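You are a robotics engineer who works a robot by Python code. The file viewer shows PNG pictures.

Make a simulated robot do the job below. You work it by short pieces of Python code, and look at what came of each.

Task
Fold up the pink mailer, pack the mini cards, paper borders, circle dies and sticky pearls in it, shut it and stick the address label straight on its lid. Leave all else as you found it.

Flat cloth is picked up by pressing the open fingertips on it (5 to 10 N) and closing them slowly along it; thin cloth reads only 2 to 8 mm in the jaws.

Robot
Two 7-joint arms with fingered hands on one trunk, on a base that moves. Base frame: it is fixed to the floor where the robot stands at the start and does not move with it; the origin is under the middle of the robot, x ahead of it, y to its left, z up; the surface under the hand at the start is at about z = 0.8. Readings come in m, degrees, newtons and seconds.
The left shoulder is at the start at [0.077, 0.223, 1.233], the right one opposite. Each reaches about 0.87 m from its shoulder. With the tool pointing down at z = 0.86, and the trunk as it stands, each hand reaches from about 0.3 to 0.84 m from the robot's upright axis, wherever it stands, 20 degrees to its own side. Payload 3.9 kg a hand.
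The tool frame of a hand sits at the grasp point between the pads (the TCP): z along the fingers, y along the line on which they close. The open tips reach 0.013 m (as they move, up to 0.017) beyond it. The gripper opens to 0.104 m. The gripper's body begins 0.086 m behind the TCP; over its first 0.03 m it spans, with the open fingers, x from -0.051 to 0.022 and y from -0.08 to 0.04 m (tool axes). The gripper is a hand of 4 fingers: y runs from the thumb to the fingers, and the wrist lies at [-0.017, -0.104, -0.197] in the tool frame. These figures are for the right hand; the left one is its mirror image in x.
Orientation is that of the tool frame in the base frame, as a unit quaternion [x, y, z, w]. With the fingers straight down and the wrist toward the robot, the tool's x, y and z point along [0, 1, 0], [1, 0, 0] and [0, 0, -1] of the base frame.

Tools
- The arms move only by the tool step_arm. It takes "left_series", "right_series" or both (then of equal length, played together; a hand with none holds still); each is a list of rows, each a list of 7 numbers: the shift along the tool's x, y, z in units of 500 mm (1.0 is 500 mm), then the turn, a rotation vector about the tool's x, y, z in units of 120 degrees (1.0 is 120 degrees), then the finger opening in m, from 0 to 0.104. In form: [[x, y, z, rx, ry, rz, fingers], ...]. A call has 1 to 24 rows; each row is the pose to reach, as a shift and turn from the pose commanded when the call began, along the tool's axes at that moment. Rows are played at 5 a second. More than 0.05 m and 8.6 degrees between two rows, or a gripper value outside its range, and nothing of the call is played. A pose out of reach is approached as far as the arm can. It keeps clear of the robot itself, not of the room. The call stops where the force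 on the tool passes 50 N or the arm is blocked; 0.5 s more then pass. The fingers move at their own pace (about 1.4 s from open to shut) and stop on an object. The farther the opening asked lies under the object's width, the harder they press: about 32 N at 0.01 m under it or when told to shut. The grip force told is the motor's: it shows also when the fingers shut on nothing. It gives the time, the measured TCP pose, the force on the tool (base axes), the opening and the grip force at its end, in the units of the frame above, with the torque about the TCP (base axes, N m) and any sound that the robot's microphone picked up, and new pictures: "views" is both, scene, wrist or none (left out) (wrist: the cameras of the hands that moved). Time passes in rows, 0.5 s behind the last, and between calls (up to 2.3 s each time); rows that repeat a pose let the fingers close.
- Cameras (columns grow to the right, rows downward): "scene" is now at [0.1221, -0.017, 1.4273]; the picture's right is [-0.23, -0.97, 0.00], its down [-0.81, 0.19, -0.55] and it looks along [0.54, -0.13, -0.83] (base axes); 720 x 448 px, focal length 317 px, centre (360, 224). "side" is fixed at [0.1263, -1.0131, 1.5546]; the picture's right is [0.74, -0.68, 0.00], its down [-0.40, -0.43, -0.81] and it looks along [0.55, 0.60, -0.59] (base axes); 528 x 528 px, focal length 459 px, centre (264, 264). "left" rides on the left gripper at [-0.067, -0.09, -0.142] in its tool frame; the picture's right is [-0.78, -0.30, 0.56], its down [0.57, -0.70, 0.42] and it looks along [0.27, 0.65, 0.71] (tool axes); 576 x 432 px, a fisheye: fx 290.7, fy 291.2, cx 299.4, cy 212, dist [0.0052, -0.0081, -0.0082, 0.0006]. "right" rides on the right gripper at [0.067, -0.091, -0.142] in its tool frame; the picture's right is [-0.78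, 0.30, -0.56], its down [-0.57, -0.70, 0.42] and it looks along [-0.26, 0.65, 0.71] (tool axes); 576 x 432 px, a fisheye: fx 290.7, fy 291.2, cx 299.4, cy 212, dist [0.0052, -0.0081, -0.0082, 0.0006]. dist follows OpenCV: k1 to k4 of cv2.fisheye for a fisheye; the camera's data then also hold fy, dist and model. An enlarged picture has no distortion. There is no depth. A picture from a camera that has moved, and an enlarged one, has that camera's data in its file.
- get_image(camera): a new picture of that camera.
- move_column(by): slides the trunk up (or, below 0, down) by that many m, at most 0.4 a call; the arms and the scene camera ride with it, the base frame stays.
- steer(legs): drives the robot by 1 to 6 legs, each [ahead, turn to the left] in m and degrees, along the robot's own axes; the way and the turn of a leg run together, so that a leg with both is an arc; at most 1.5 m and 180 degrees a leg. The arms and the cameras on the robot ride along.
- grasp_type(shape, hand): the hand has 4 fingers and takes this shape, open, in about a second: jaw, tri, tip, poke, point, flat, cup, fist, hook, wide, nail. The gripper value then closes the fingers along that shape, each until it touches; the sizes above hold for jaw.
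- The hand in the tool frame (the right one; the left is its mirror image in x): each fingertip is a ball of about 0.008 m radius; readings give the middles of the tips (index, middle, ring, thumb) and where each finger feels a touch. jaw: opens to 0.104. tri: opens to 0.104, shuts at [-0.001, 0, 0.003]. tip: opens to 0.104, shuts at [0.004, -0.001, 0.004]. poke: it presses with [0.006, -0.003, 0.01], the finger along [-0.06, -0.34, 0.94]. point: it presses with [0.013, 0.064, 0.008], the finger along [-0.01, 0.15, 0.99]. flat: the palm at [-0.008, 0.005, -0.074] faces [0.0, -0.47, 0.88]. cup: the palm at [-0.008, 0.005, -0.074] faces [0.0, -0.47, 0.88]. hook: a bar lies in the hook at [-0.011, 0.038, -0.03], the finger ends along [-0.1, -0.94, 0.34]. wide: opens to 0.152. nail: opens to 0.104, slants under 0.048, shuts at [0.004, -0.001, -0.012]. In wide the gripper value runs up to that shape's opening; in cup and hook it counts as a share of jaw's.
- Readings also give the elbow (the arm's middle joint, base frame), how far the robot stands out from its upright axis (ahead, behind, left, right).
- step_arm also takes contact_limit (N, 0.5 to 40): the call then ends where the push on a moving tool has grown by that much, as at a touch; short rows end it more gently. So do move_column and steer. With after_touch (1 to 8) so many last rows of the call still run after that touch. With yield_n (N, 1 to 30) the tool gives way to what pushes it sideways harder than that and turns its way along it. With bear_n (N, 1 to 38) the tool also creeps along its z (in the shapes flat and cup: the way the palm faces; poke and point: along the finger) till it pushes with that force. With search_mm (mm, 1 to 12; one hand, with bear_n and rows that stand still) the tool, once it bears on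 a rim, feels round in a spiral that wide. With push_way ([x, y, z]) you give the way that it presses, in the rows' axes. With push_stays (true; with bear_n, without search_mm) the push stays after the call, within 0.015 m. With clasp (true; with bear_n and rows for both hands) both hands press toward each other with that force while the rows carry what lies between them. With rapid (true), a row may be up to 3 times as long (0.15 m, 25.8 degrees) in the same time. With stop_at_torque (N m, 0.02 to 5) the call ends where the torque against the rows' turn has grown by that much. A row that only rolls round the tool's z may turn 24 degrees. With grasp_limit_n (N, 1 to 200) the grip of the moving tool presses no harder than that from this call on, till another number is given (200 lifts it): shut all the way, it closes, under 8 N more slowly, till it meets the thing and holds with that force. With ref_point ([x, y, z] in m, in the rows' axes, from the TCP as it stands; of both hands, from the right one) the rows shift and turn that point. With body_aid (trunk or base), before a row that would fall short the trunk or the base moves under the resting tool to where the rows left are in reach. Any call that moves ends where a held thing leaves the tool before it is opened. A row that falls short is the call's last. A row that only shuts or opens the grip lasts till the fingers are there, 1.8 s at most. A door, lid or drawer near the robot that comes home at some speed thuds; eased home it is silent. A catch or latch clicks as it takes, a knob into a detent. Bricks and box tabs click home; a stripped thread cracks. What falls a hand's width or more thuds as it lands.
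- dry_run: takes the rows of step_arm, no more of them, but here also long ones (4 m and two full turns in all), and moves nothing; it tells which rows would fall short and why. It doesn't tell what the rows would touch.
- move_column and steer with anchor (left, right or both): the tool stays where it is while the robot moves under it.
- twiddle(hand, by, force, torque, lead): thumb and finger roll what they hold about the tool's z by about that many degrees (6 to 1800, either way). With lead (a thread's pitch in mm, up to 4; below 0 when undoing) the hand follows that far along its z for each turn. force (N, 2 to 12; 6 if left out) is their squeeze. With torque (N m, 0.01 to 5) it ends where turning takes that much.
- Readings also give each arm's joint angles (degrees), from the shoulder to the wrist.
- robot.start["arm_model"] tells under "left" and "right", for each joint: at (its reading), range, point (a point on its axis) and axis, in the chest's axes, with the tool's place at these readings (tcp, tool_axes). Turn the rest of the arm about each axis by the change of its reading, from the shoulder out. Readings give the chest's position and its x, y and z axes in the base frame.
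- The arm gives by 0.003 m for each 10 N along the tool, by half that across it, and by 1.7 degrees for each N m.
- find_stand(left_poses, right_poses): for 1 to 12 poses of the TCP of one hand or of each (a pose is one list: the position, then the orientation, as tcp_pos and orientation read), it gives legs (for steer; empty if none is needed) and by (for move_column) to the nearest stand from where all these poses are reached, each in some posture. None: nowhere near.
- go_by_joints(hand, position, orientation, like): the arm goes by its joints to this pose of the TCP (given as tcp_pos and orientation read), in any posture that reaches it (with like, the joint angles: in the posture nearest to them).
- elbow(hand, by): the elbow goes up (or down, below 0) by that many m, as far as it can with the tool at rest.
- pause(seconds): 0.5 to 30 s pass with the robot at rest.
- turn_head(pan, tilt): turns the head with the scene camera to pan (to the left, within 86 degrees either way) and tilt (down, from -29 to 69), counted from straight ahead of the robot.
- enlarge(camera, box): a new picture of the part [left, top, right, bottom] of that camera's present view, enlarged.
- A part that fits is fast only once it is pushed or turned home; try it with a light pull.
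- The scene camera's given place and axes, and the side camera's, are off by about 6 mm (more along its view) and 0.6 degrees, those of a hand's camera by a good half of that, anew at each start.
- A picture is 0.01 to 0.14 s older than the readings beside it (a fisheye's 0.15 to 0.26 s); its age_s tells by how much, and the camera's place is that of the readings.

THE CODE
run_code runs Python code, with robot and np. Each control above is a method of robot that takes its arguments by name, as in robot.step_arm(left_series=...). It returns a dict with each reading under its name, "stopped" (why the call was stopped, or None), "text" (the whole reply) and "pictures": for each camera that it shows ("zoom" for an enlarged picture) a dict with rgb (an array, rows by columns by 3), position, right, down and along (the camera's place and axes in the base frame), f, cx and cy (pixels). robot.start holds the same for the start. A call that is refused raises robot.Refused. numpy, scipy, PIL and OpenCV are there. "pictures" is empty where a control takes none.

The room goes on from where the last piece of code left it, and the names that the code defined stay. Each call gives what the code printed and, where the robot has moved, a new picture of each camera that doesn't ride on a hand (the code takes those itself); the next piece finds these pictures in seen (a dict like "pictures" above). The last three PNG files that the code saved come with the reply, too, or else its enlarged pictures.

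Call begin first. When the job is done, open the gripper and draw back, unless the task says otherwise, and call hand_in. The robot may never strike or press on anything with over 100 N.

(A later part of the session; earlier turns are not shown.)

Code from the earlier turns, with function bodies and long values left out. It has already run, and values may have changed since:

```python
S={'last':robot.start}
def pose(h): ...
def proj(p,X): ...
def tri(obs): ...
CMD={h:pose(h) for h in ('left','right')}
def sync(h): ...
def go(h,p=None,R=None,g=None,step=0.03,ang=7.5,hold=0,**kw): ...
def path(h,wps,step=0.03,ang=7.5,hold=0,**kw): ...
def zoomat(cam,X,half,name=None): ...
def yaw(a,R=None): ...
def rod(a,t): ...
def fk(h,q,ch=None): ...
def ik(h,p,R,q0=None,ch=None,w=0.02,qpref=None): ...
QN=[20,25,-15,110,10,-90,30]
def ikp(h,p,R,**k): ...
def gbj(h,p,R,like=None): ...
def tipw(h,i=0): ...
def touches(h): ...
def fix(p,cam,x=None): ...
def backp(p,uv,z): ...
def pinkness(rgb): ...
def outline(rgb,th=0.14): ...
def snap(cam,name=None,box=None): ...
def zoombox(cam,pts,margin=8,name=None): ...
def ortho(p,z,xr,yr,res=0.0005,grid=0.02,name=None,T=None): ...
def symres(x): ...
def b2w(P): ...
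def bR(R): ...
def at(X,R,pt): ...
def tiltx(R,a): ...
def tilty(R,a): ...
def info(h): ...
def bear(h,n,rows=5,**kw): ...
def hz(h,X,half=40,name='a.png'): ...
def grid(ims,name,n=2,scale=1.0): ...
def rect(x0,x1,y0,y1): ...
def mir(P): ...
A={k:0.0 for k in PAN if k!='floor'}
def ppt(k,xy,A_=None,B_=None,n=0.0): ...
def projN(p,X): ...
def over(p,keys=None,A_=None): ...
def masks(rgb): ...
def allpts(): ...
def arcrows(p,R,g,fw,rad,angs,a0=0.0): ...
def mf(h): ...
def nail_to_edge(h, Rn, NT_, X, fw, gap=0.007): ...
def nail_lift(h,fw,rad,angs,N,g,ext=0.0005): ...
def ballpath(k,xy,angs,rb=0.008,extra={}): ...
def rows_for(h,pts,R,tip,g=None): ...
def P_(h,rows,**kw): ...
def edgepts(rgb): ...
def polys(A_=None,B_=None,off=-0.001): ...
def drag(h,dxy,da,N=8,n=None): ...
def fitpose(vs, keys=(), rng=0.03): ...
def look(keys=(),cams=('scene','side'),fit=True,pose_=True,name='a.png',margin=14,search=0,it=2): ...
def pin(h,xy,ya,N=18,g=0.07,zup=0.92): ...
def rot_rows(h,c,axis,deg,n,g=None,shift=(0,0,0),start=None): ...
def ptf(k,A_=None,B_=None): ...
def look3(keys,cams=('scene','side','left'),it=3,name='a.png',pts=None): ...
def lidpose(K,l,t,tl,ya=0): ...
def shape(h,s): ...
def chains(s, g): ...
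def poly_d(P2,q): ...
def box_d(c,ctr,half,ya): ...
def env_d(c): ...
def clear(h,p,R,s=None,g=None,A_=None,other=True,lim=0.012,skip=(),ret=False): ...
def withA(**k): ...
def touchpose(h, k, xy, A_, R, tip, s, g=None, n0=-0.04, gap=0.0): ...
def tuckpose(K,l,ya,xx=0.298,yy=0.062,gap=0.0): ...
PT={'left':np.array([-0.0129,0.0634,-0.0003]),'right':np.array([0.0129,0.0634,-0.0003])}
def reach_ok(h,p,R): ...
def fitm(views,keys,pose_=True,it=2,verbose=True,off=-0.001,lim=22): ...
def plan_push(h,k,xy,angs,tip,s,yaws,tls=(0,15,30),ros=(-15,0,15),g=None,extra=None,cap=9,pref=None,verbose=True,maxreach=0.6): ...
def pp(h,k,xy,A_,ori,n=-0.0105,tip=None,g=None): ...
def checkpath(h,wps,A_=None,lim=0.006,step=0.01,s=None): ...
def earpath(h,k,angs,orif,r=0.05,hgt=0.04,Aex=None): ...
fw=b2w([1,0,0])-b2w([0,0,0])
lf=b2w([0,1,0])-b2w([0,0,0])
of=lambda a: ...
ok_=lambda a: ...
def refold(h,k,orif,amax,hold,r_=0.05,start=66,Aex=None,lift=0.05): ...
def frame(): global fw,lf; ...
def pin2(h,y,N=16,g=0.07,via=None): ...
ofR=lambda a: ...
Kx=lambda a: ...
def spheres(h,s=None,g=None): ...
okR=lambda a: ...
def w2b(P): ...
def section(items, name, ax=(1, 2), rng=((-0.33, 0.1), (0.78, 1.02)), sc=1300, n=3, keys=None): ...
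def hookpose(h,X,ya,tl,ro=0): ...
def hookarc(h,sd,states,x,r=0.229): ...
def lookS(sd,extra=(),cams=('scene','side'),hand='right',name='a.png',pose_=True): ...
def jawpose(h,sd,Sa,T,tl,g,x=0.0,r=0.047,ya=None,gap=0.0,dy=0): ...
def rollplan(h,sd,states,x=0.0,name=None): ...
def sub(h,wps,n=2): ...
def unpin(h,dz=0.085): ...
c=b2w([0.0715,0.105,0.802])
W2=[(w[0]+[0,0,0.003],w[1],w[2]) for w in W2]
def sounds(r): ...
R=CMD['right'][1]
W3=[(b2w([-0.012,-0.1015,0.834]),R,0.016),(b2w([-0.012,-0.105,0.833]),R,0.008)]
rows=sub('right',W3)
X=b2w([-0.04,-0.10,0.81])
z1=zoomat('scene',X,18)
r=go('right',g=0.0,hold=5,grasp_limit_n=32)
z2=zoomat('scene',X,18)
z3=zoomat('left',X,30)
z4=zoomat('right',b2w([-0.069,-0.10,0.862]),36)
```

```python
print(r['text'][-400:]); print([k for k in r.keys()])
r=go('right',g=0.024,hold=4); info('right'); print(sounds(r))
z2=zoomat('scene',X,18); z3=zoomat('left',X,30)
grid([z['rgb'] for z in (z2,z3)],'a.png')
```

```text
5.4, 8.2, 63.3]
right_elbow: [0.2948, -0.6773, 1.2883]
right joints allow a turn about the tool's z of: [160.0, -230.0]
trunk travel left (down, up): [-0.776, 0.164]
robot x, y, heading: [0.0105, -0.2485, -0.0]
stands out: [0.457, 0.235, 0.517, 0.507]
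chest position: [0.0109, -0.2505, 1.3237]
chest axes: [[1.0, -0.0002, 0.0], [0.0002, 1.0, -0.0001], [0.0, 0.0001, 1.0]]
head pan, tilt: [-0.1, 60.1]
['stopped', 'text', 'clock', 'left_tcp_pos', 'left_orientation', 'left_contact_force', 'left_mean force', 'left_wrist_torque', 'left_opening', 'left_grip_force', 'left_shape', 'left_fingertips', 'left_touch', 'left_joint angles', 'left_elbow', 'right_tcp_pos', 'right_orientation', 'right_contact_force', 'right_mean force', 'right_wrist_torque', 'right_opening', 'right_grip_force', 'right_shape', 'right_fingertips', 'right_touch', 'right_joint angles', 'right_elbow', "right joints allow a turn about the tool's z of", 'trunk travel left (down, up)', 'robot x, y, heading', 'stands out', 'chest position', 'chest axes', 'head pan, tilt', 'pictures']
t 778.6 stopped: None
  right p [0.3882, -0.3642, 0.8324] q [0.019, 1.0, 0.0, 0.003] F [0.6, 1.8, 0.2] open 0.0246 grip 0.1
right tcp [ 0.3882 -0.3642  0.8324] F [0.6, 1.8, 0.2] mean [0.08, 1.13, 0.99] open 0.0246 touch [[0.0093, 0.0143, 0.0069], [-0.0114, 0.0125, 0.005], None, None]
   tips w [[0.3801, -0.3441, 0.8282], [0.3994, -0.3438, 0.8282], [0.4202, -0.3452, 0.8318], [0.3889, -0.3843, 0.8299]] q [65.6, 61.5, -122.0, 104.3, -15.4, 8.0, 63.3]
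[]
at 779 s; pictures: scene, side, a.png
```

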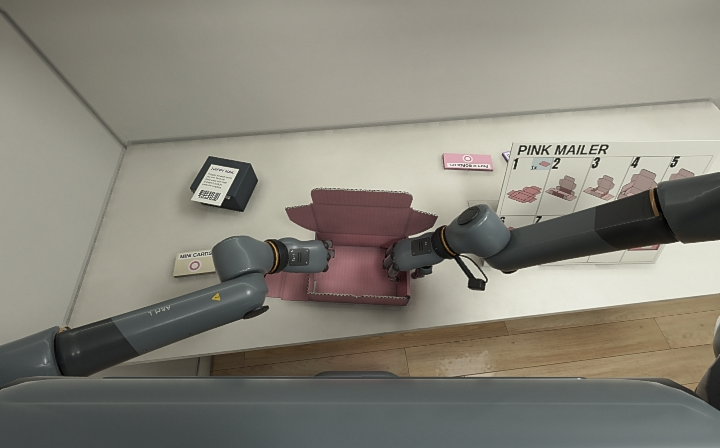

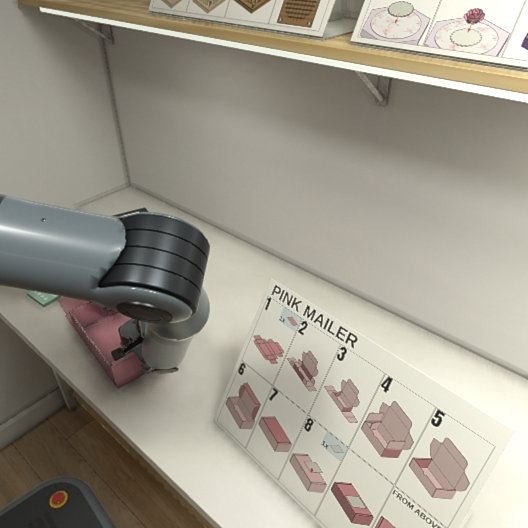

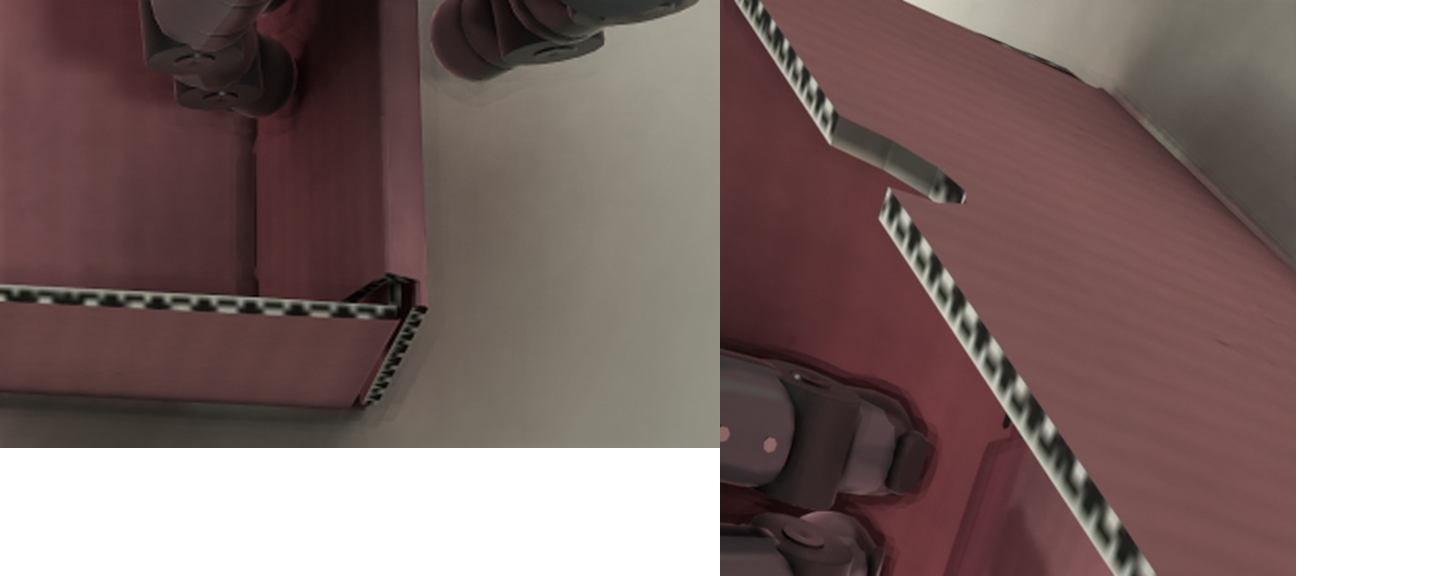

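```python
def sounds(r): return {k:v for k,v in r.items() if not k.startswith(('left','right','trunk','robot x','stands','chest','head','pictures','text','clock','stopped'))}
r=go('right',g=0.012,hold=2,quiet=True); r=go('right',g=0.0,hold=4,quiet=True); info('right'); print(sounds(r))
Xc=b2w([-0.069,-0.104,0.865]); zs=[zoomat('scene',Xc,9)]
p,R=CMD['right']
for dz in (0.0025,0.005):
    r=go('right',p-[0,0,dz],tiltx(R,dz*800),step=0.001,ang=1,hold=2,quiet=True); info('right'); print(sounds(r),r['stopped']); zs.append(zoomat('scene',Xc,9))
    if sounds(r): break
zs.append(zoomat('left',X,30))
grid([z['rgb'] for z in zs],'a.png')
```

```text
right tcp [ 0.388  -0.3645  0.8324] F [0.7, -0.3, -0.5] mean [-0.43, -0.51, 0.04] open 0.0098 touch [[0.0076, 0.0074, 0.0028], [-0.0115, 0.0067, 0.0025], [-0.0297, 0.0069, -0.0002], [-0.0003, -0.0023, 0.0002]]
   tips w [[0.3808, -0.3516, 0.8295], [0.3994, -0.3528, 0.8298], [0.418, -0.3535, 0.8328], [0.3885, -0.3709, 0.8312]] q [65.6, 61.6, -121.9, 104.3, -15.5, 8.2, 63.2]
{}
right tcp [ 0.3866 -0.3632  0.8328] F [0.2, 0.7, 1.8] mean [-0.12, -0.4, 1.2] open 0.0095 touch [[0.0079, 0.0071, 0.0039], [-0.0103, 0.0069, 0.0028], [-0.03, 0.0077, -0.0001], [-0.0005, -0.0019, 0.0016]]
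   tips w [[0.3794, -0.3504, 0.8295], [0.3979, -0.3516, 0.8298], [0.4166, -0.3522, 0.8329], [0.3861, -0.3709, 0.8327]] q [68.0, 60.1, -124.5, 104.5, -15.4, 6.5, 64.9]
{} None
right tcp [ 0.3873 -0.3639  0.8305] F [-0.6, -1.4, 7.5] mean [-0.57, -2.11, 8.21] open 0.0091 touch [[0.0082, 0.0068, 0.0031], [-0.0104, 0.0059, 0.0038], [-0.0302, 0.0055, -0.0007], [-0.0004, -0.0029, 0.0009]]
   tips w [[0.3801, -0.3533, 0.8277], [0.3987, -0.3524, 0.8271], [0.4181, -0.3548, 0.8301], [0.3868, -0.3716, 0.8307]] q [71.6, 58.0, -128.0, 104.7, -14.8, 5.0, 67.2]
{} None
at 784 s; pictures: scene, side, a.png
```

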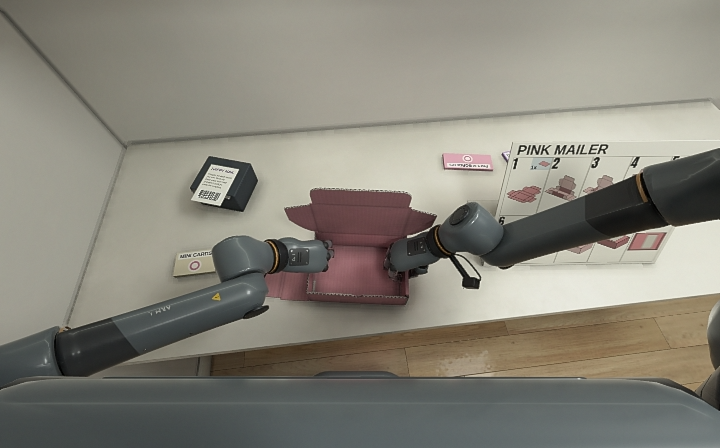

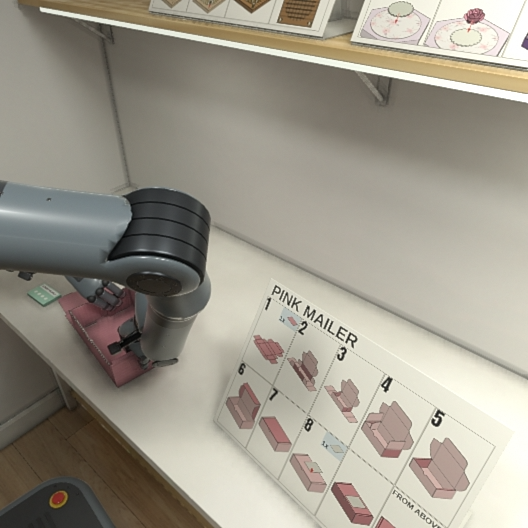

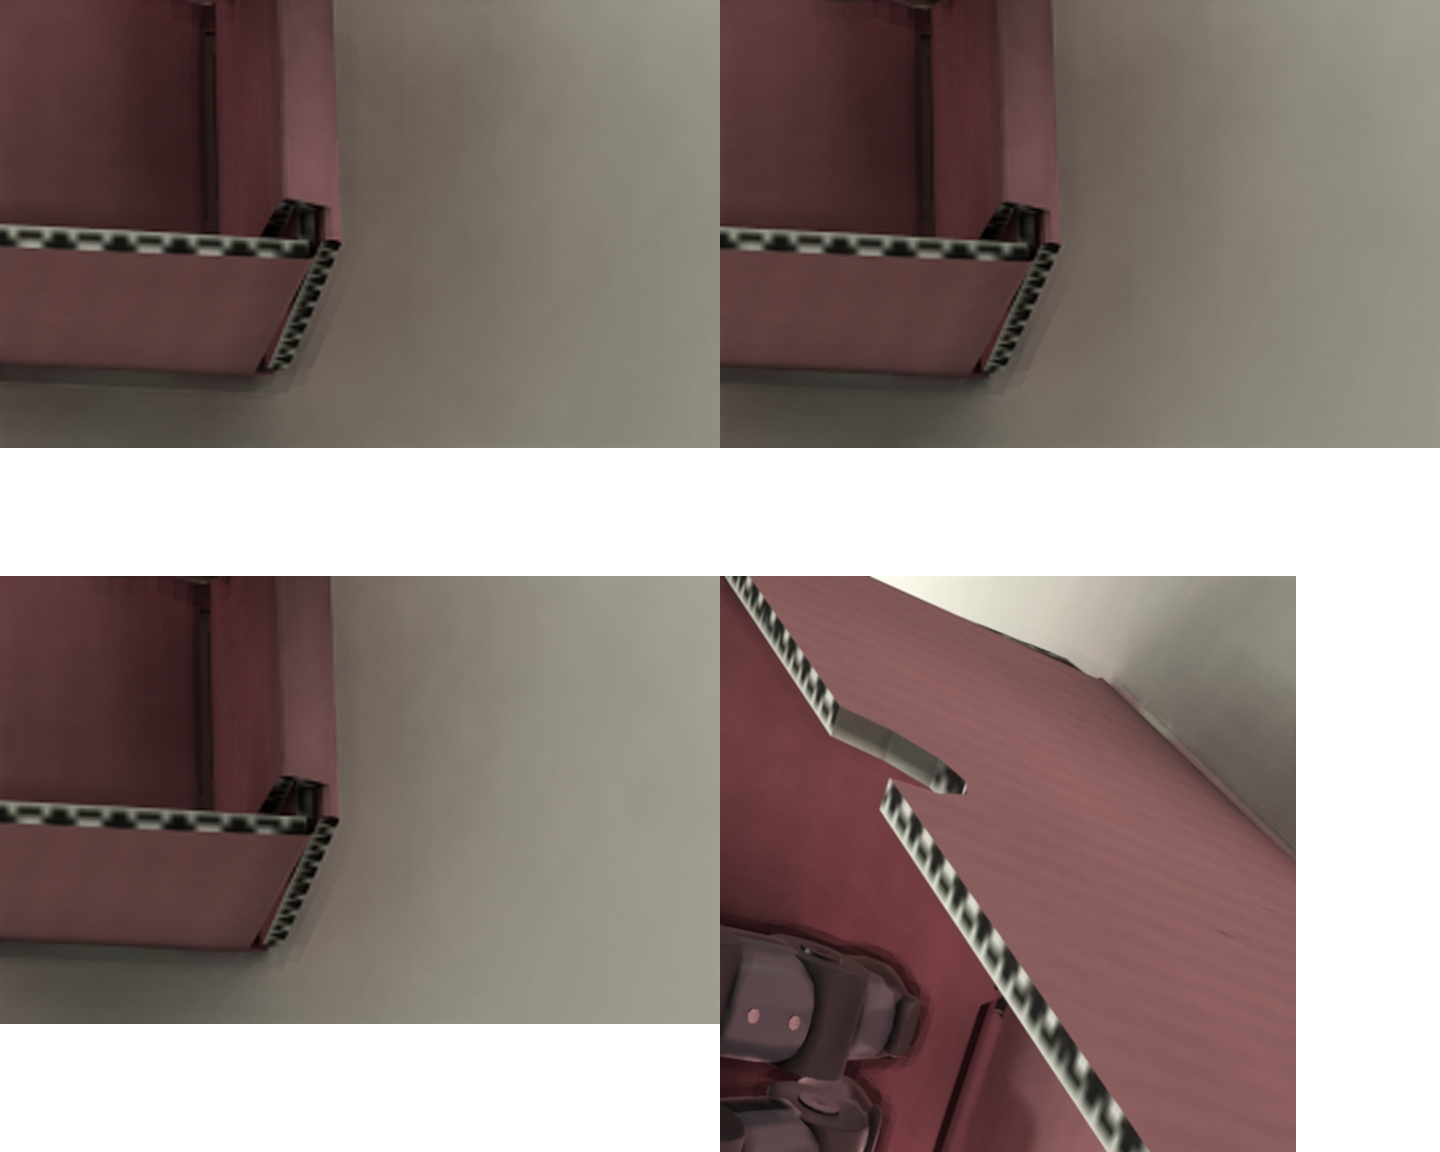

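```python
zs=[]
for n in (15,22):
    r=bear('right',n,rows=8,push_way=[0,0,1],quiet=True); info('right'); print(sounds(r),r['stopped'],r['right_fingertips']); zs.append(zoomat('scene',Xc,9))
    if sounds(r): break
zs.append(zoomat('left',Xc,22)); zs.append(zoomat('right',Xc,30))
grid([z['rgb'] for z in zs],'a.png')
```

```text
right tcp [ 0.3873 -0.3636  0.8301] F [-1.6, -1.8, 15.6] mean [-0.52, -2.21, 14.57] open 0.0092 touch [[0.0071, 0.0059, 0.0025], [-0.0108, 0.0057, 0.0032], [-0.0295, 0.0059, 0.0002], [0.0004, -0.0036, 0.0012]]
   tips w [[0.3801, -0.353, 0.8273], [0.3983, -0.3537, 0.8272], [0.4181, -0.3544, 0.8297], [0.3868, -0.3713, 0.8303]] q [71.4, 58.0, -127.7, 104.5, -14.8, 5.2, 67.0]
{} None [[0.0076, 0.0105, 0.0021], [-0.0106, 0.0105, 0.0023], [-0.0304, 0.0103, -0.0001], [0.0002, -0.0077, 0.0003]]
right tcp [ 0.387  -0.3637  0.831 ] F [-1.4, -3.8, 23.5] mean [-1.1, -3.12, 21.08] open 0.0094 touch [[0.0079, 0.0063, 0.0033], [-0.0109, 0.0062, 0.0027], [-0.0301, 0.0063, 0.0008], [0.0, -0.0031, 0.0012]]
   tips w [[0.3798, -0.3531, 0.8282], [0.398, -0.3538, 0.8281], [0.4178, -0.3545, 0.8307], [0.3865, -0.3714, 0.8312]] q [71.2, 58.0, -127.6, 104.3, -14.7, 5.2, 66.9]
{} None [[0.0076, 0.0105, 0.0021], [-0.0106, 0.0105, 0.0023], [-0.0304, 0.0103, -0.0001], [0.0002, -0.0077, 0.0003]]
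at 788 s; pictures: scene, side, a.png
```

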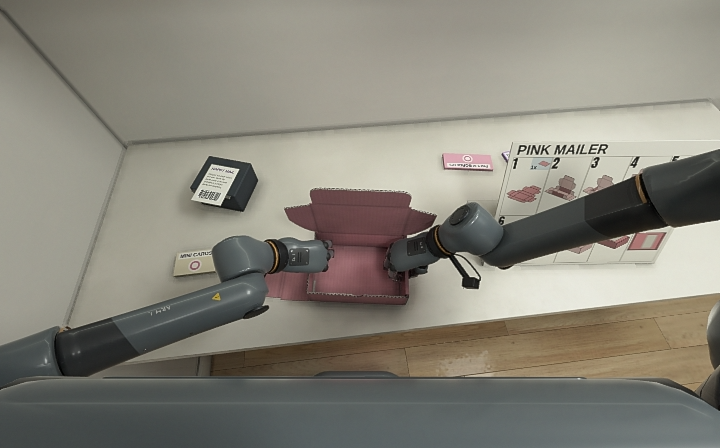

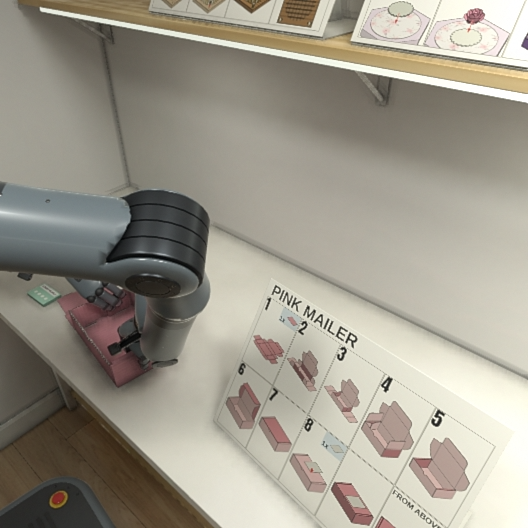

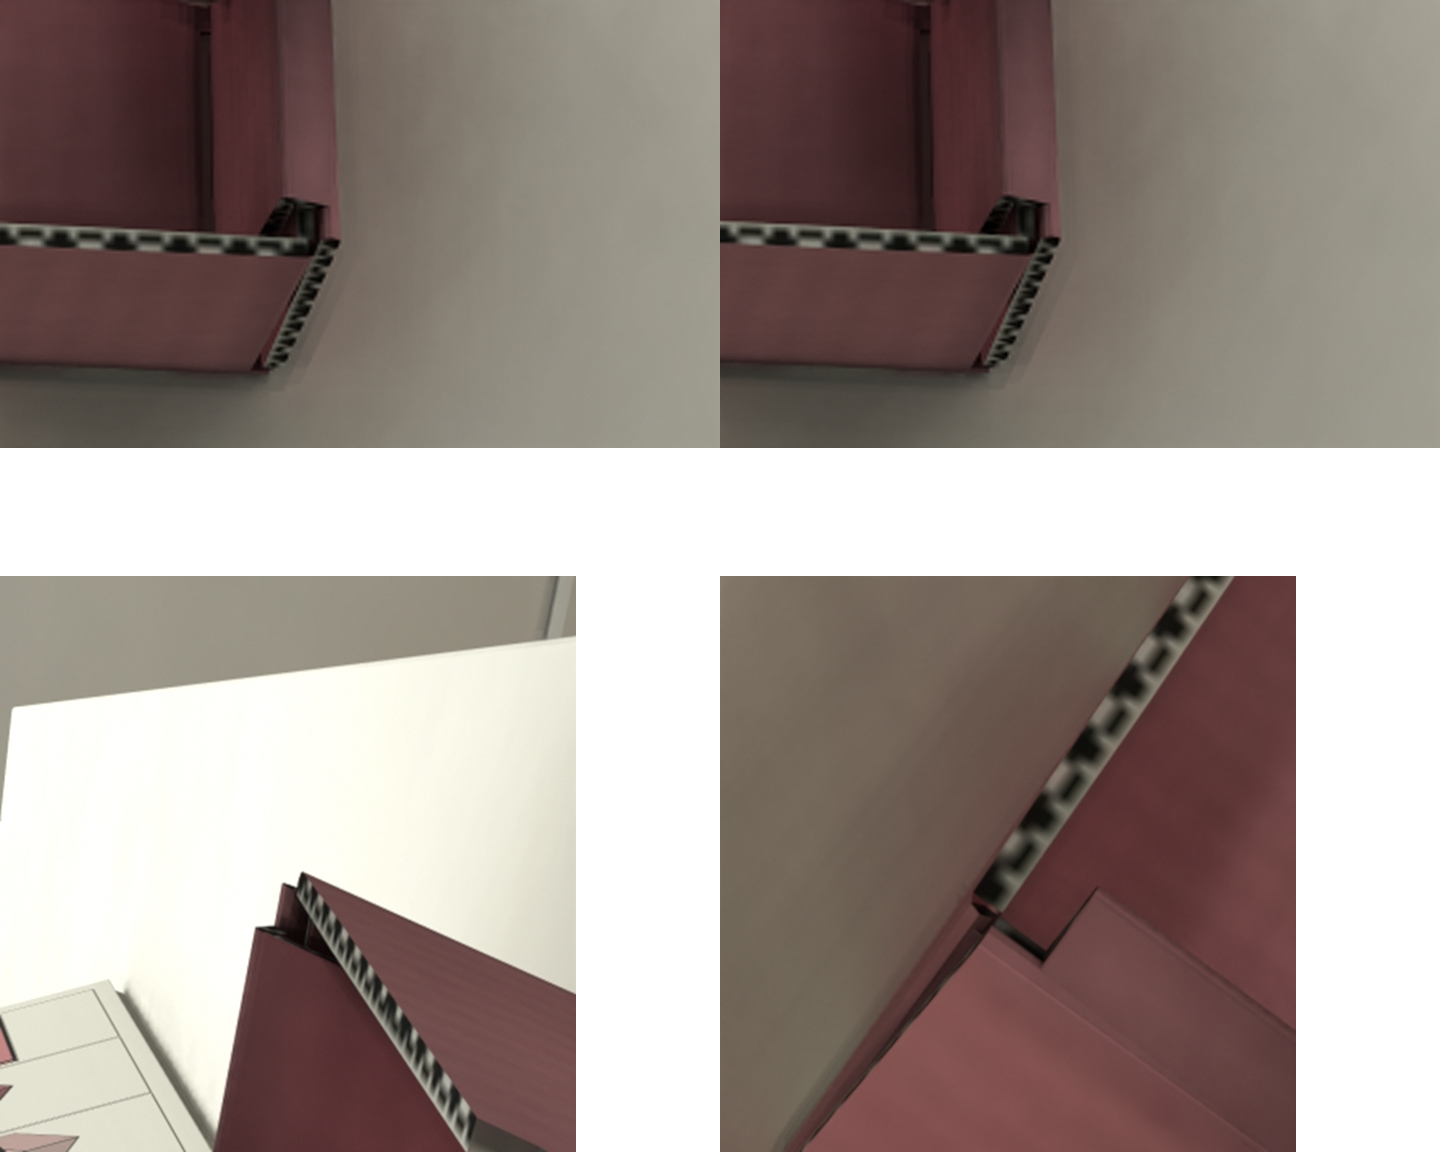

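```python
zS,zL,zR=zs[1],zs[2],zs[3]
def T3(obs): return tri([(p,uv) for p,uv in obs])
try:
    for nm,obs in dict(P1=[(zS,(287,197)),(zL,(256,352)),(zR,(378,312))],P3=[(zS,(339,238)),(zL,(283,309)),(zR,(268,352))],Ffr=[(zS,(315,250)),(zL,(302,298)),(zR,(255,314))],P2=[(zS,(329,204)),(zR,(323,388))]).items():
        X_=T3(obs); X_=X_[0] if isinstance(X_,tuple) else X_
        print(nm,w2b(X_).round(4),[(np.array(proj(p,X_))-uv).round() for p,uv in obs])
except Exception as e: print(e)
r=bear('right',5,rows=8,push_way=[0,0,1],quiet=True); info('right')
vs=[zoombox('scene',allpts(),14),zoombox('left',[b2w([x,y,z]) for x in(-0.08,0.0) for y in(-0.12,0.12) for z in (0.8,0.88)],4),zoombox('right',[b2w([x,y,z]) for x in(-0.08,-0.04) for y in(-0.12,0.12) for z in (0.8,0.88)],4)]
A.update(SR=90,rR=90,IR=90); fitm(vs,['F','K','SR','eFL','pitch','roll','dz'],it=3)
grid([over(v) for v in vs],'a.png')
```

```text
not enough values to unpack (expected 3, got 2)
right tcp [ 0.3876 -0.3633  0.8325] F [1.0, -0.3, 4.7] mean [-0.29, -0.77, 6.92] open 0.0088 touch [[0.0079, 0.0057, 0.0028], [-0.0117, 0.0058, 0.0032], [-0.03, 0.0058, -0.0002], [0.0, -0.0029, 0.0009]]
   tips w [[0.3804, -0.3527, 0.8297], [0.4001, -0.3528, 0.8289], [0.4184, -0.3542, 0.8321], [0.3871, -0.371, 0.8327]] q [71.7, 58.0, -128.1, 104.8, -14.7, 4.9, 67.2]
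fit med 0.83 mm o [ 0.4038 -0.2595] a -3.0 {'F': 86.0, 'K': 92.6, 'SR': 112.0, 'eFL': 80.0, 'pitch': 1.4, 'roll': -1.2, 'dz': 1.5}
at 790 s; pictures: scene, side, a.png
```

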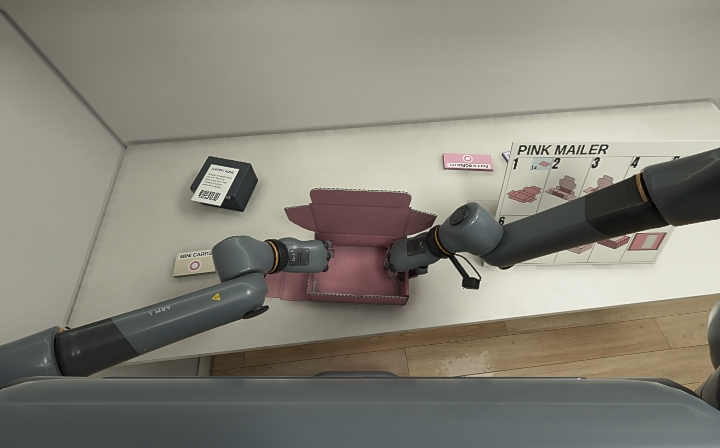

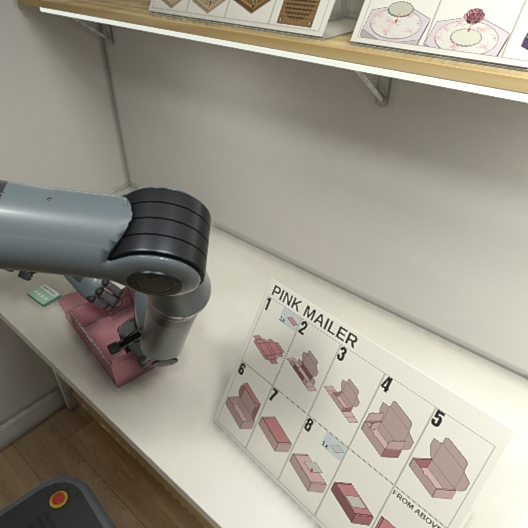

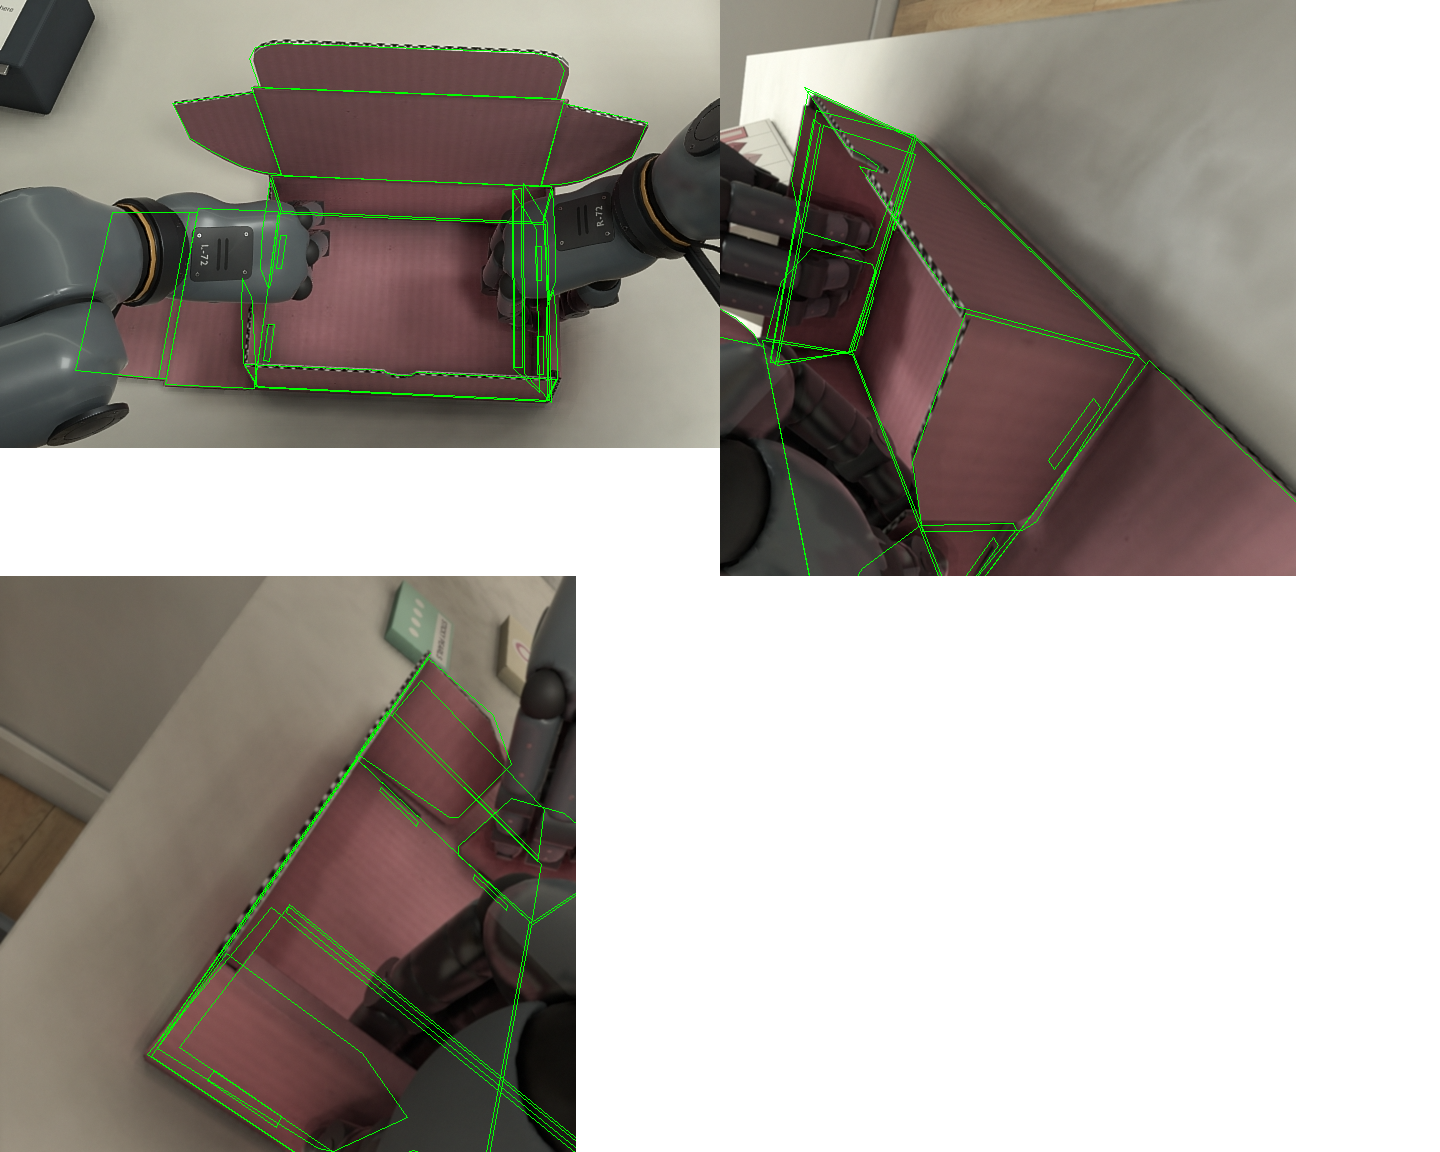

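```python
A.update(SR=90,rR=90,IR=90,pitch=0,roll=0,dz=0,F=88,K=91,eFL=89)
vs=look(['F','K','lid'],name=None)
for nm,obs in dict(P1=[(zS,287,197),(zL,256,352),(zR,378,312)],P3=[(zS,339,238),(zL,283,309),(zR,268,352)],Ffr=[(zS,315,250),(zL,302,298),(zR,255,314)],P2=[(zS,329,204),(zR,323,388)]).items():
    X_,e=tri(obs)
    print(nm,w2b(X_).round(4),[(np.array(proj(p,X_))-[u,v]).round() for p,u,v in obs])
za=zoomat('left',b2w([-0.03,-0.10,0.805]),22); zb=zoomat('side',Xc,10); zc=zoomat('scene',b2w([-0.04,-0.10,0.803]),9); zd=zoomat('right',b2w([0.069,-0.104,0.865]),30)
grid([z['rgb'] for z in (za,zb,zc,zd)],'a.png')
```

```text
fit med 0.61 mm o [ 0.4044 -0.2576] a -2.6 {'F': 87.9, 'K': 92.1, 'lid': 2.8}
P1 [-0.0695 -0.1024  0.8708] [array([5., 0.]), array([ 5., -1.]), array([11., -5.])]
P3 [-0.0737 -0.109   0.8679] [array([1., 0.]), array([ 3., -4.]), array([9., 1.])]
Ffr [-0.0756 -0.1061  0.8667] [array([2., 4.]), array([ 1., -2.]), array([12.,  2.])]
P2 [-0.0693 -0.108   0.8667] [array([1., 4.]), array([7., 2.])]
at 790 s; pictures: a.png
```

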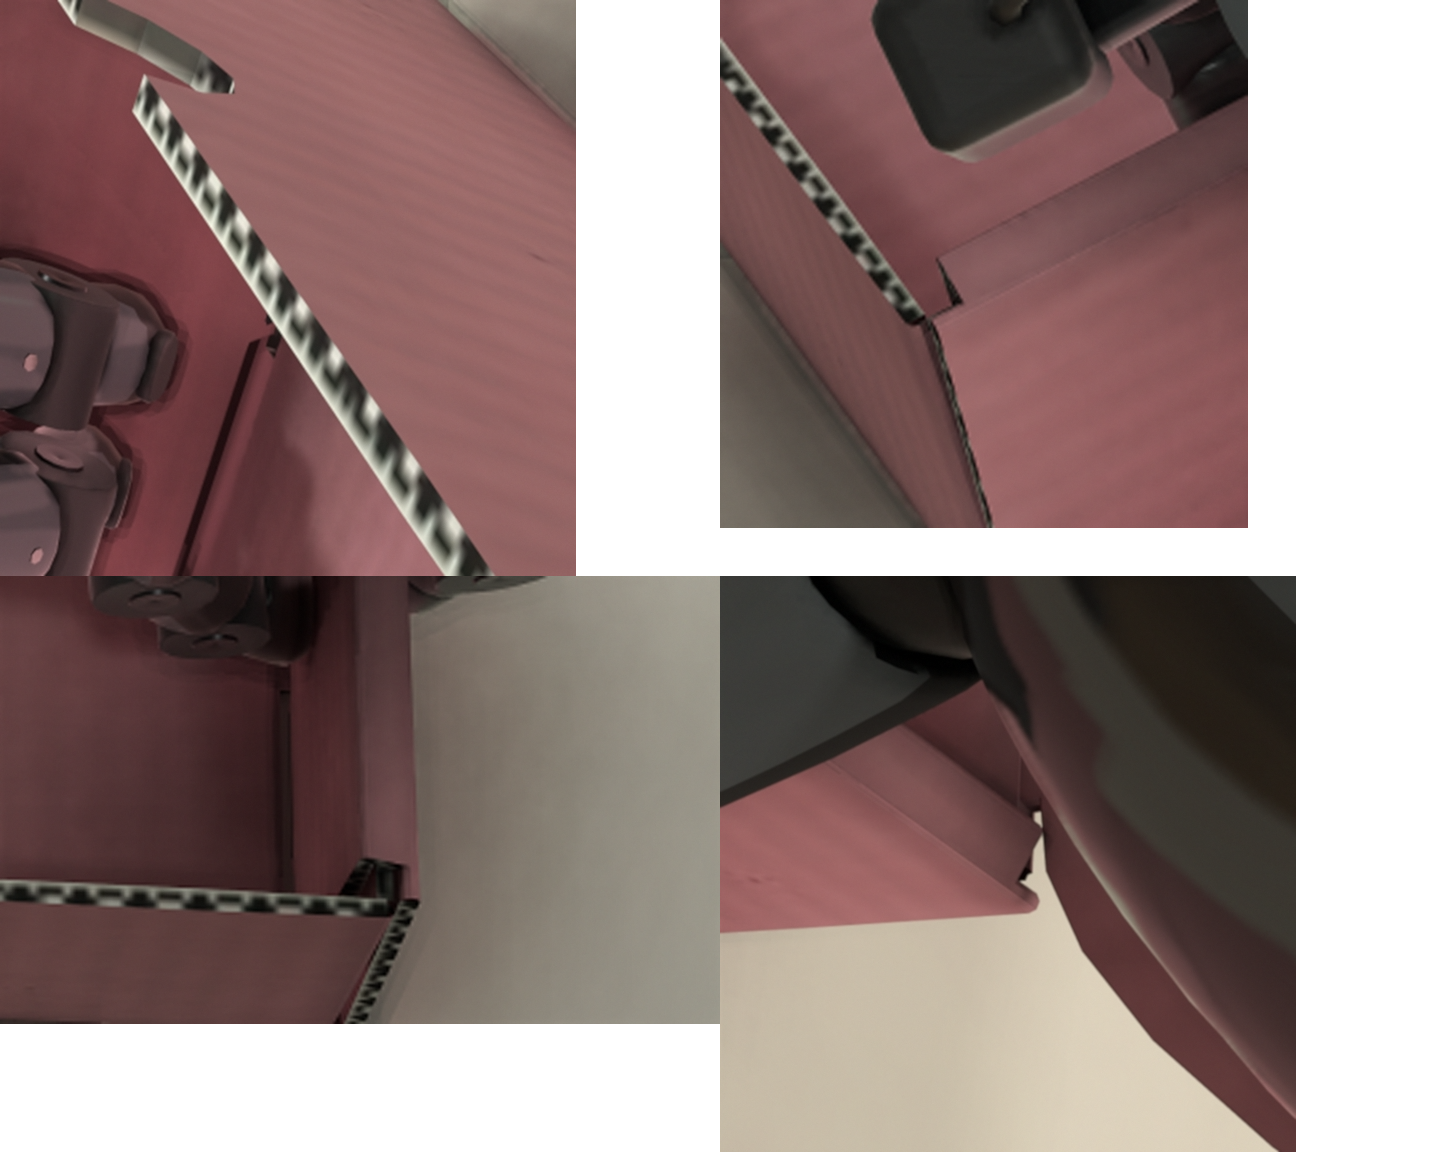

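```python
go('right',g=0.017,hold=3,quiet=True); sync('right'); info('right')
frame()
R0=tiltx(bR(yaw(90)),-14); p0=b2w([-0.012,-0.1035,0.833])
print(clear('right',p0,R0,'jaw',0.012,lim=0.008))
go('right',p0,R0,0.017,step=0.003,ang=3,hold=1,quiet=True); info('right')
r=go('right',g=0.0,hold=5,quiet=True); info('right'); print(sounds(r))
zs=[zoomat('scene',Xc,9)]
for i in range(3):
    t=S['last']['right_touch'][3]; p,R=pose('right'); c=p+R.apply(t) if t else p
    rows=rot_rows('right',c,fw,-7.5,5,shift=(0,0,-0.0008))
    r=P_('right',rows+[rows[-1]],quiet=True); info('right'); print(sounds(r),r['stopped'],r['right_wrist_torque'])
    zs.append(zoomat('scene',Xc,9))
    if sounds(r) or r['stopped']: break
grid([z['rgb'] for z in zs],'a.png')
```

```text
right tcp [ 0.3876 -0.3634  0.8323] F [-1.0, -0.5, 0.8] mean [0.09, 0.48, 0.65] open 0.0173 touch [[0.0081, 0.0086, 0.004], None, [-0.0308, 0.0082, 0.0017], [-0.0004, -0.0031, 0.0009]]
   tips w [[0.3797, -0.348, 0.828], [0.3992, -0.347, 0.8291], [0.4186, -0.3495, 0.8314], [0.3869, -0.373, 0.8317]] q [71.7, 58.0, -128.1, 104.9, -14.7, 4.8, 67.1]
{'eFR': (1.2, 'ttip'), 'SR': (-1.9, 'ttip'), 'rR': (7.0, 'r1'), 'IR': (0.9, 'rtip')}
right tcp [ 0.3872 -0.3623  0.8285] F [-0.1, -1.0, 0.5] mean None open 0.0157 touch [None, None, [-0.031, 0.01, 0.0002], [0.0003, -0.0069, 0.0047]]
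   tips w [[0.3802, -0.3443, 0.8285], [0.3991, -0.3459, 0.8305], [0.4197, -0.3481, 0.8316], [0.3863, -0.3747, 0.8217]] q [44.0, 65.3, -101.3, 99.3, -10.3, 20.4, 47.3]
right tcp [ 0.387  -0.3626  0.828 ] F [-1.1, -1.4, -0.1] mean [-1.14, -1.9, 0.12] open 0.0109 touch [[0.0071, 0.0081, 0.0013], [-0.0112, 0.0078, 0.0014], [-0.0311, 0.0077, -0.0014], [-0.0006, -0.0019, 0.0018]]
   tips w [[0.3796, -0.3497, 0.8274], [0.3987, -0.35, 0.8289], [0.419, -0.35, 0.832], [0.387, -0.3689, 0.8256]] q [44.1, 65.3, -101.5, 99.3, -10.4, 20.3, 47.4]
{}
right tcp [ 0.386  -0.3604  0.8284] F [-1.2, -1.1, 1.1] mean None open 0.0099 touch [[0.008, 0.007, 0.0021], [-0.0107, 0.0065, 0.0023], [-0.0314, 0.0069, -0.0005], [0.0004, -0.0025, 0.0026]]
   tips w [[0.3785, -0.3477, 0.8263], [0.398, -0.3486, 0.8275], [0.4178, -0.349, 0.8302], [0.3863, -0.3685, 0.8262]] q [53.7, 63.9, -110.7, 101.7, -13.9, 13.5, 55.7]
{} None [0.03, -0.01, 0.02]
right tcp [ 0.3874 -0.3587  0.8277] F [-1.3, -3.0, 3.8] mean None open 0.0096 touch [[0.0086, 0.0057, 0.0017], [-0.0112, 0.0055, 0.0021], [-0.0293, 0.0065, -0.0008], [0.0007, -0.0031, 0.0013]]
   tips w [[0.3798, -0.3472, 0.826], [0.3994, -0.3471, 0.8252], [0.4174, -0.348, 0.8284], [0.3877, -0.367, 0.8267]] q [66.3, 59.7, -123.0, 103.8, -15.1, 6.3, 64.7]
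{} None [0.12, 0.03, 0.05]
right tcp [ 0.3869 -0.3587  0.827 ] F [-1.5, -4.0, 6.2] mean None open 0.0097 touch [[0.0078, 0.006, 0.0035], [-0.0113, 0.0064, 0.0018], [-0.0301, 0.0045, -0.0001], [0.0003, -0.0037, -0.0001]]
   tips w [[0.3797, -0.3489, 0.8234], [0.3987, -0.3481, 0.8245], [0.4169, -0.3493, 0.8262], [0.3864, -0.3678, 0.8271]] q [78.3, 52.2, -134.6, 105.1, -12.3, 1.0, 72.0]
{} None [0.11, -0.05, 0.03]
at 799 s; pictures: scene, side, a.png
```

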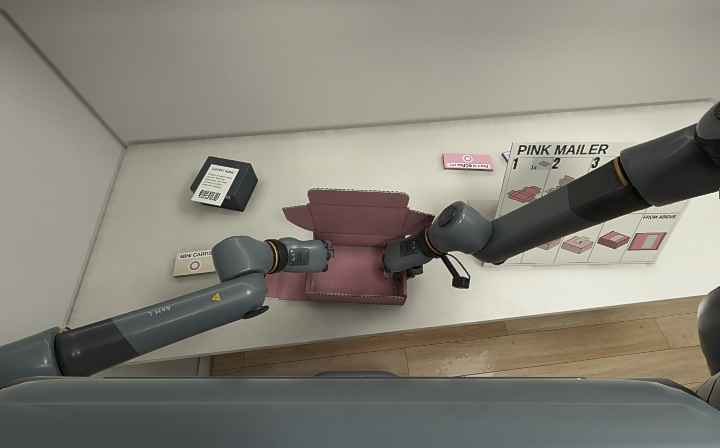

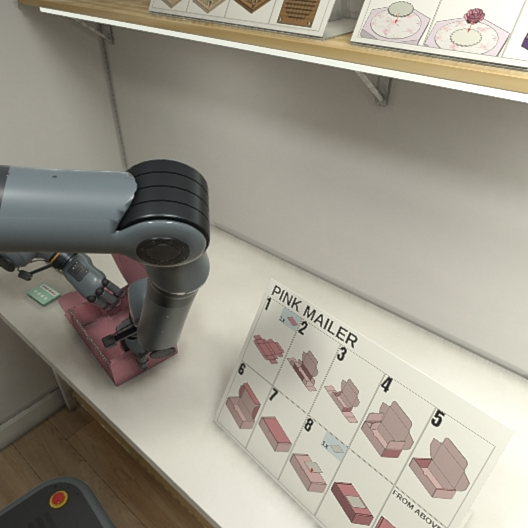

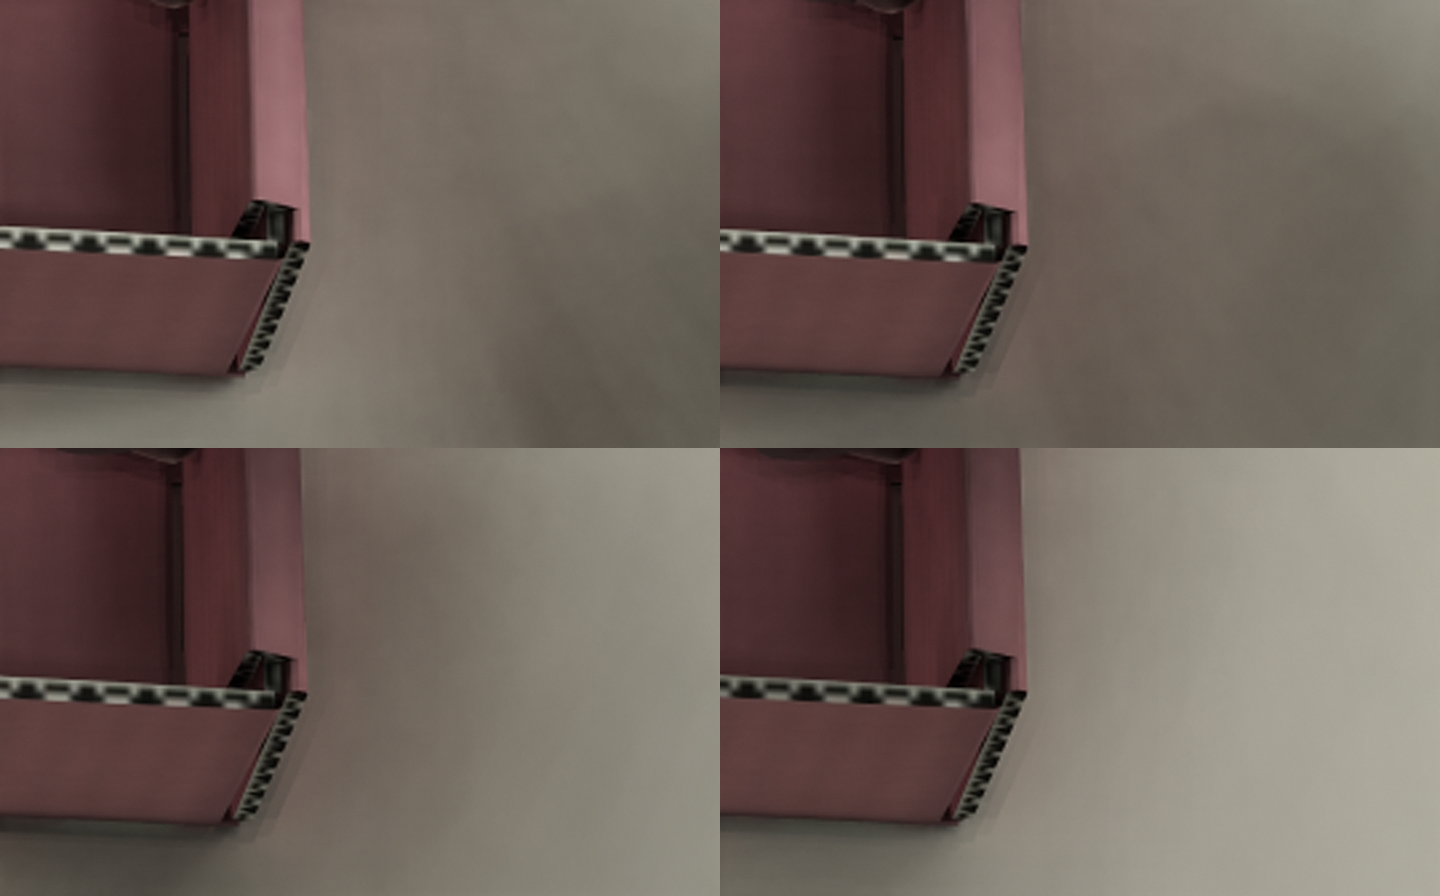

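```python
go('right',g=0.014,hold=3,quiet=True); sync('right')
vs=look(['F','K','lid'],name=None)
go('right',b2w([-0.004,-0.1045,0.831]),tiltx(bR(yaw(90)),-2),0.014,step=0.003,ang=3,hold=1,quiet=True)
r=go('right',g=0.0,hold=5,quiet=True,grasp_limit_n=25); info('right'); print(sounds(r))
go('left',g=0.03,hold=4,quiet=True); sync('left')
vs=look(['F','K','lid','eFL'],name=None)
p,R=CMD['left']; w1=(p+R.apply([0,0,-0.07]),R,0.03)
print(checkpath('left',[w1],lim=0.01))
path('left',[w1],step=0.015,quiet=True); 
vs=look(['F','K','lid','eFL','eKL'])
A.update(SR=90,rR=66,IR=114)
Xr=b2w([-0.052,-0.1025,0.879])
for ya in (0,-20,-40):
    for tl in (0,-10):
        R=tiltx(bR(yaw(ya)),tl); p=at(Xr,R,PT['left']); q,e,a,pts=ik('left',p,R,q0=QN)
        print(ya,tl,clear('left',p,R,'point',0.096,lim=0.02),q.round(),round(e,4))
```

```text
fit med 0.55 mm o [ 0.4035 -0.2554] a -3.0 {'F': 88.5, 'K': 91.7, 'lid': 3.1}
right tcp [ 0.3933 -0.3599  0.8282] F [-1.4, -2.1, -0.5] mean [-1.23, -2.15, -0.56] open 0.0097 touch [[0.0081, 0.0063, 0.0035], [-0.0104, 0.0056, 0.0033], [-0.0306, 0.007, -0.0005], [0.0, -0.0026, 0.0022]]
   tips w [[0.3858, -0.3475, 0.8254], [0.4046, -0.3482, 0.8261], [0.4243, -0.3484, 0.8278], [0.3926, -0.3689, 0.8271]] q [63.2, 60.8, -119.4, 102.2, -14.4, 9.4, 62.4]
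{}
fit med 0.59 mm o [ 0.4107 -0.2523] a -2.6 {'F': 88.0, 'K': 91.9, 'lid': 3.5, 'eFL': 92.0}
{'eKL': (1.5, 'ttip'), 'eFL': (9.5, 'ttip')}
fit med 0.61 mm o [ 0.4101 -0.252 ] a -2.9 {'F': 88.8, 'K': 91.3, 'lid': 4.0, 'eFL': 101.0, 'eKL': 89.0}
0 0 {'F': (15.9, 'itip'), 'eFR': (5.0, 'itip'), 'SR': (2.5, 'itip'), 'rR': (-3.1, 'itip'), 'IR': (-1.9, 'itip'), 'hand': (16.0, 'i1')} [-14.   8. -73. 107. -44. -79.  67.] 0.0
0 -10 {'F': (16.0, 'itip'), 'eFR': (5.1, 'itip'), 'SR': (2.6, 'itip'), 'rR': (-3.0, 'itip'), 'IR': (-1.8, 'itip'), 'hand': (18.1, 'itip')} [-15.  11. -75. 102. -56. -72.  77.] 0.0
-20 0 {'F': (15.8, 'itip'), 'eFR': (4.9, 'itip'), 'SR': (2.4, 'itip'), 'rR': (-3.1, 'itip'), 'IR': (-1.8, 'itip'), 'hand': (15.7, 'i1')} [ -9.  19. -71. 116. -30. -70.  50.] 0.0
-20 -10 {'F': (15.9, 'itip'), 'eFR': (5.0, 'itip'), 'SR': (2.5, 'itip'), 'rR': (-3.0, 'itip'), 'IR': (-1.7, 'itip'), 'hand': (18.3, 'itip')} [-11.  24. -73. 113. -43. -59.  61.] 0.0
-40 0 {'F': (15.7, 'itip'), 'eFR': (4.9, 'itip'), 'SR': (2.3, 'itip'), 'rR': (-3.1, 'itip'), 'IR': (-1.8, 'itip'), 'hand': (14.9, 'i1')} [ -3.  28. -68. 122. -11. -63.  31.] 0.0
-40 -10 {'F': (15.8, 'itip'), 'eFR': (5.0, 'itip'), 'SR': (2.4, 'itip'), 'rR': (-3.0, 'itip'), 'IR': (-1.7, 'itip'), 'hand': (17.9, 'i1')} [ -5.  34. -70. 119. -23. -46.  42.] 0.0
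at 809 s; pictures: scene, side, a.png
```

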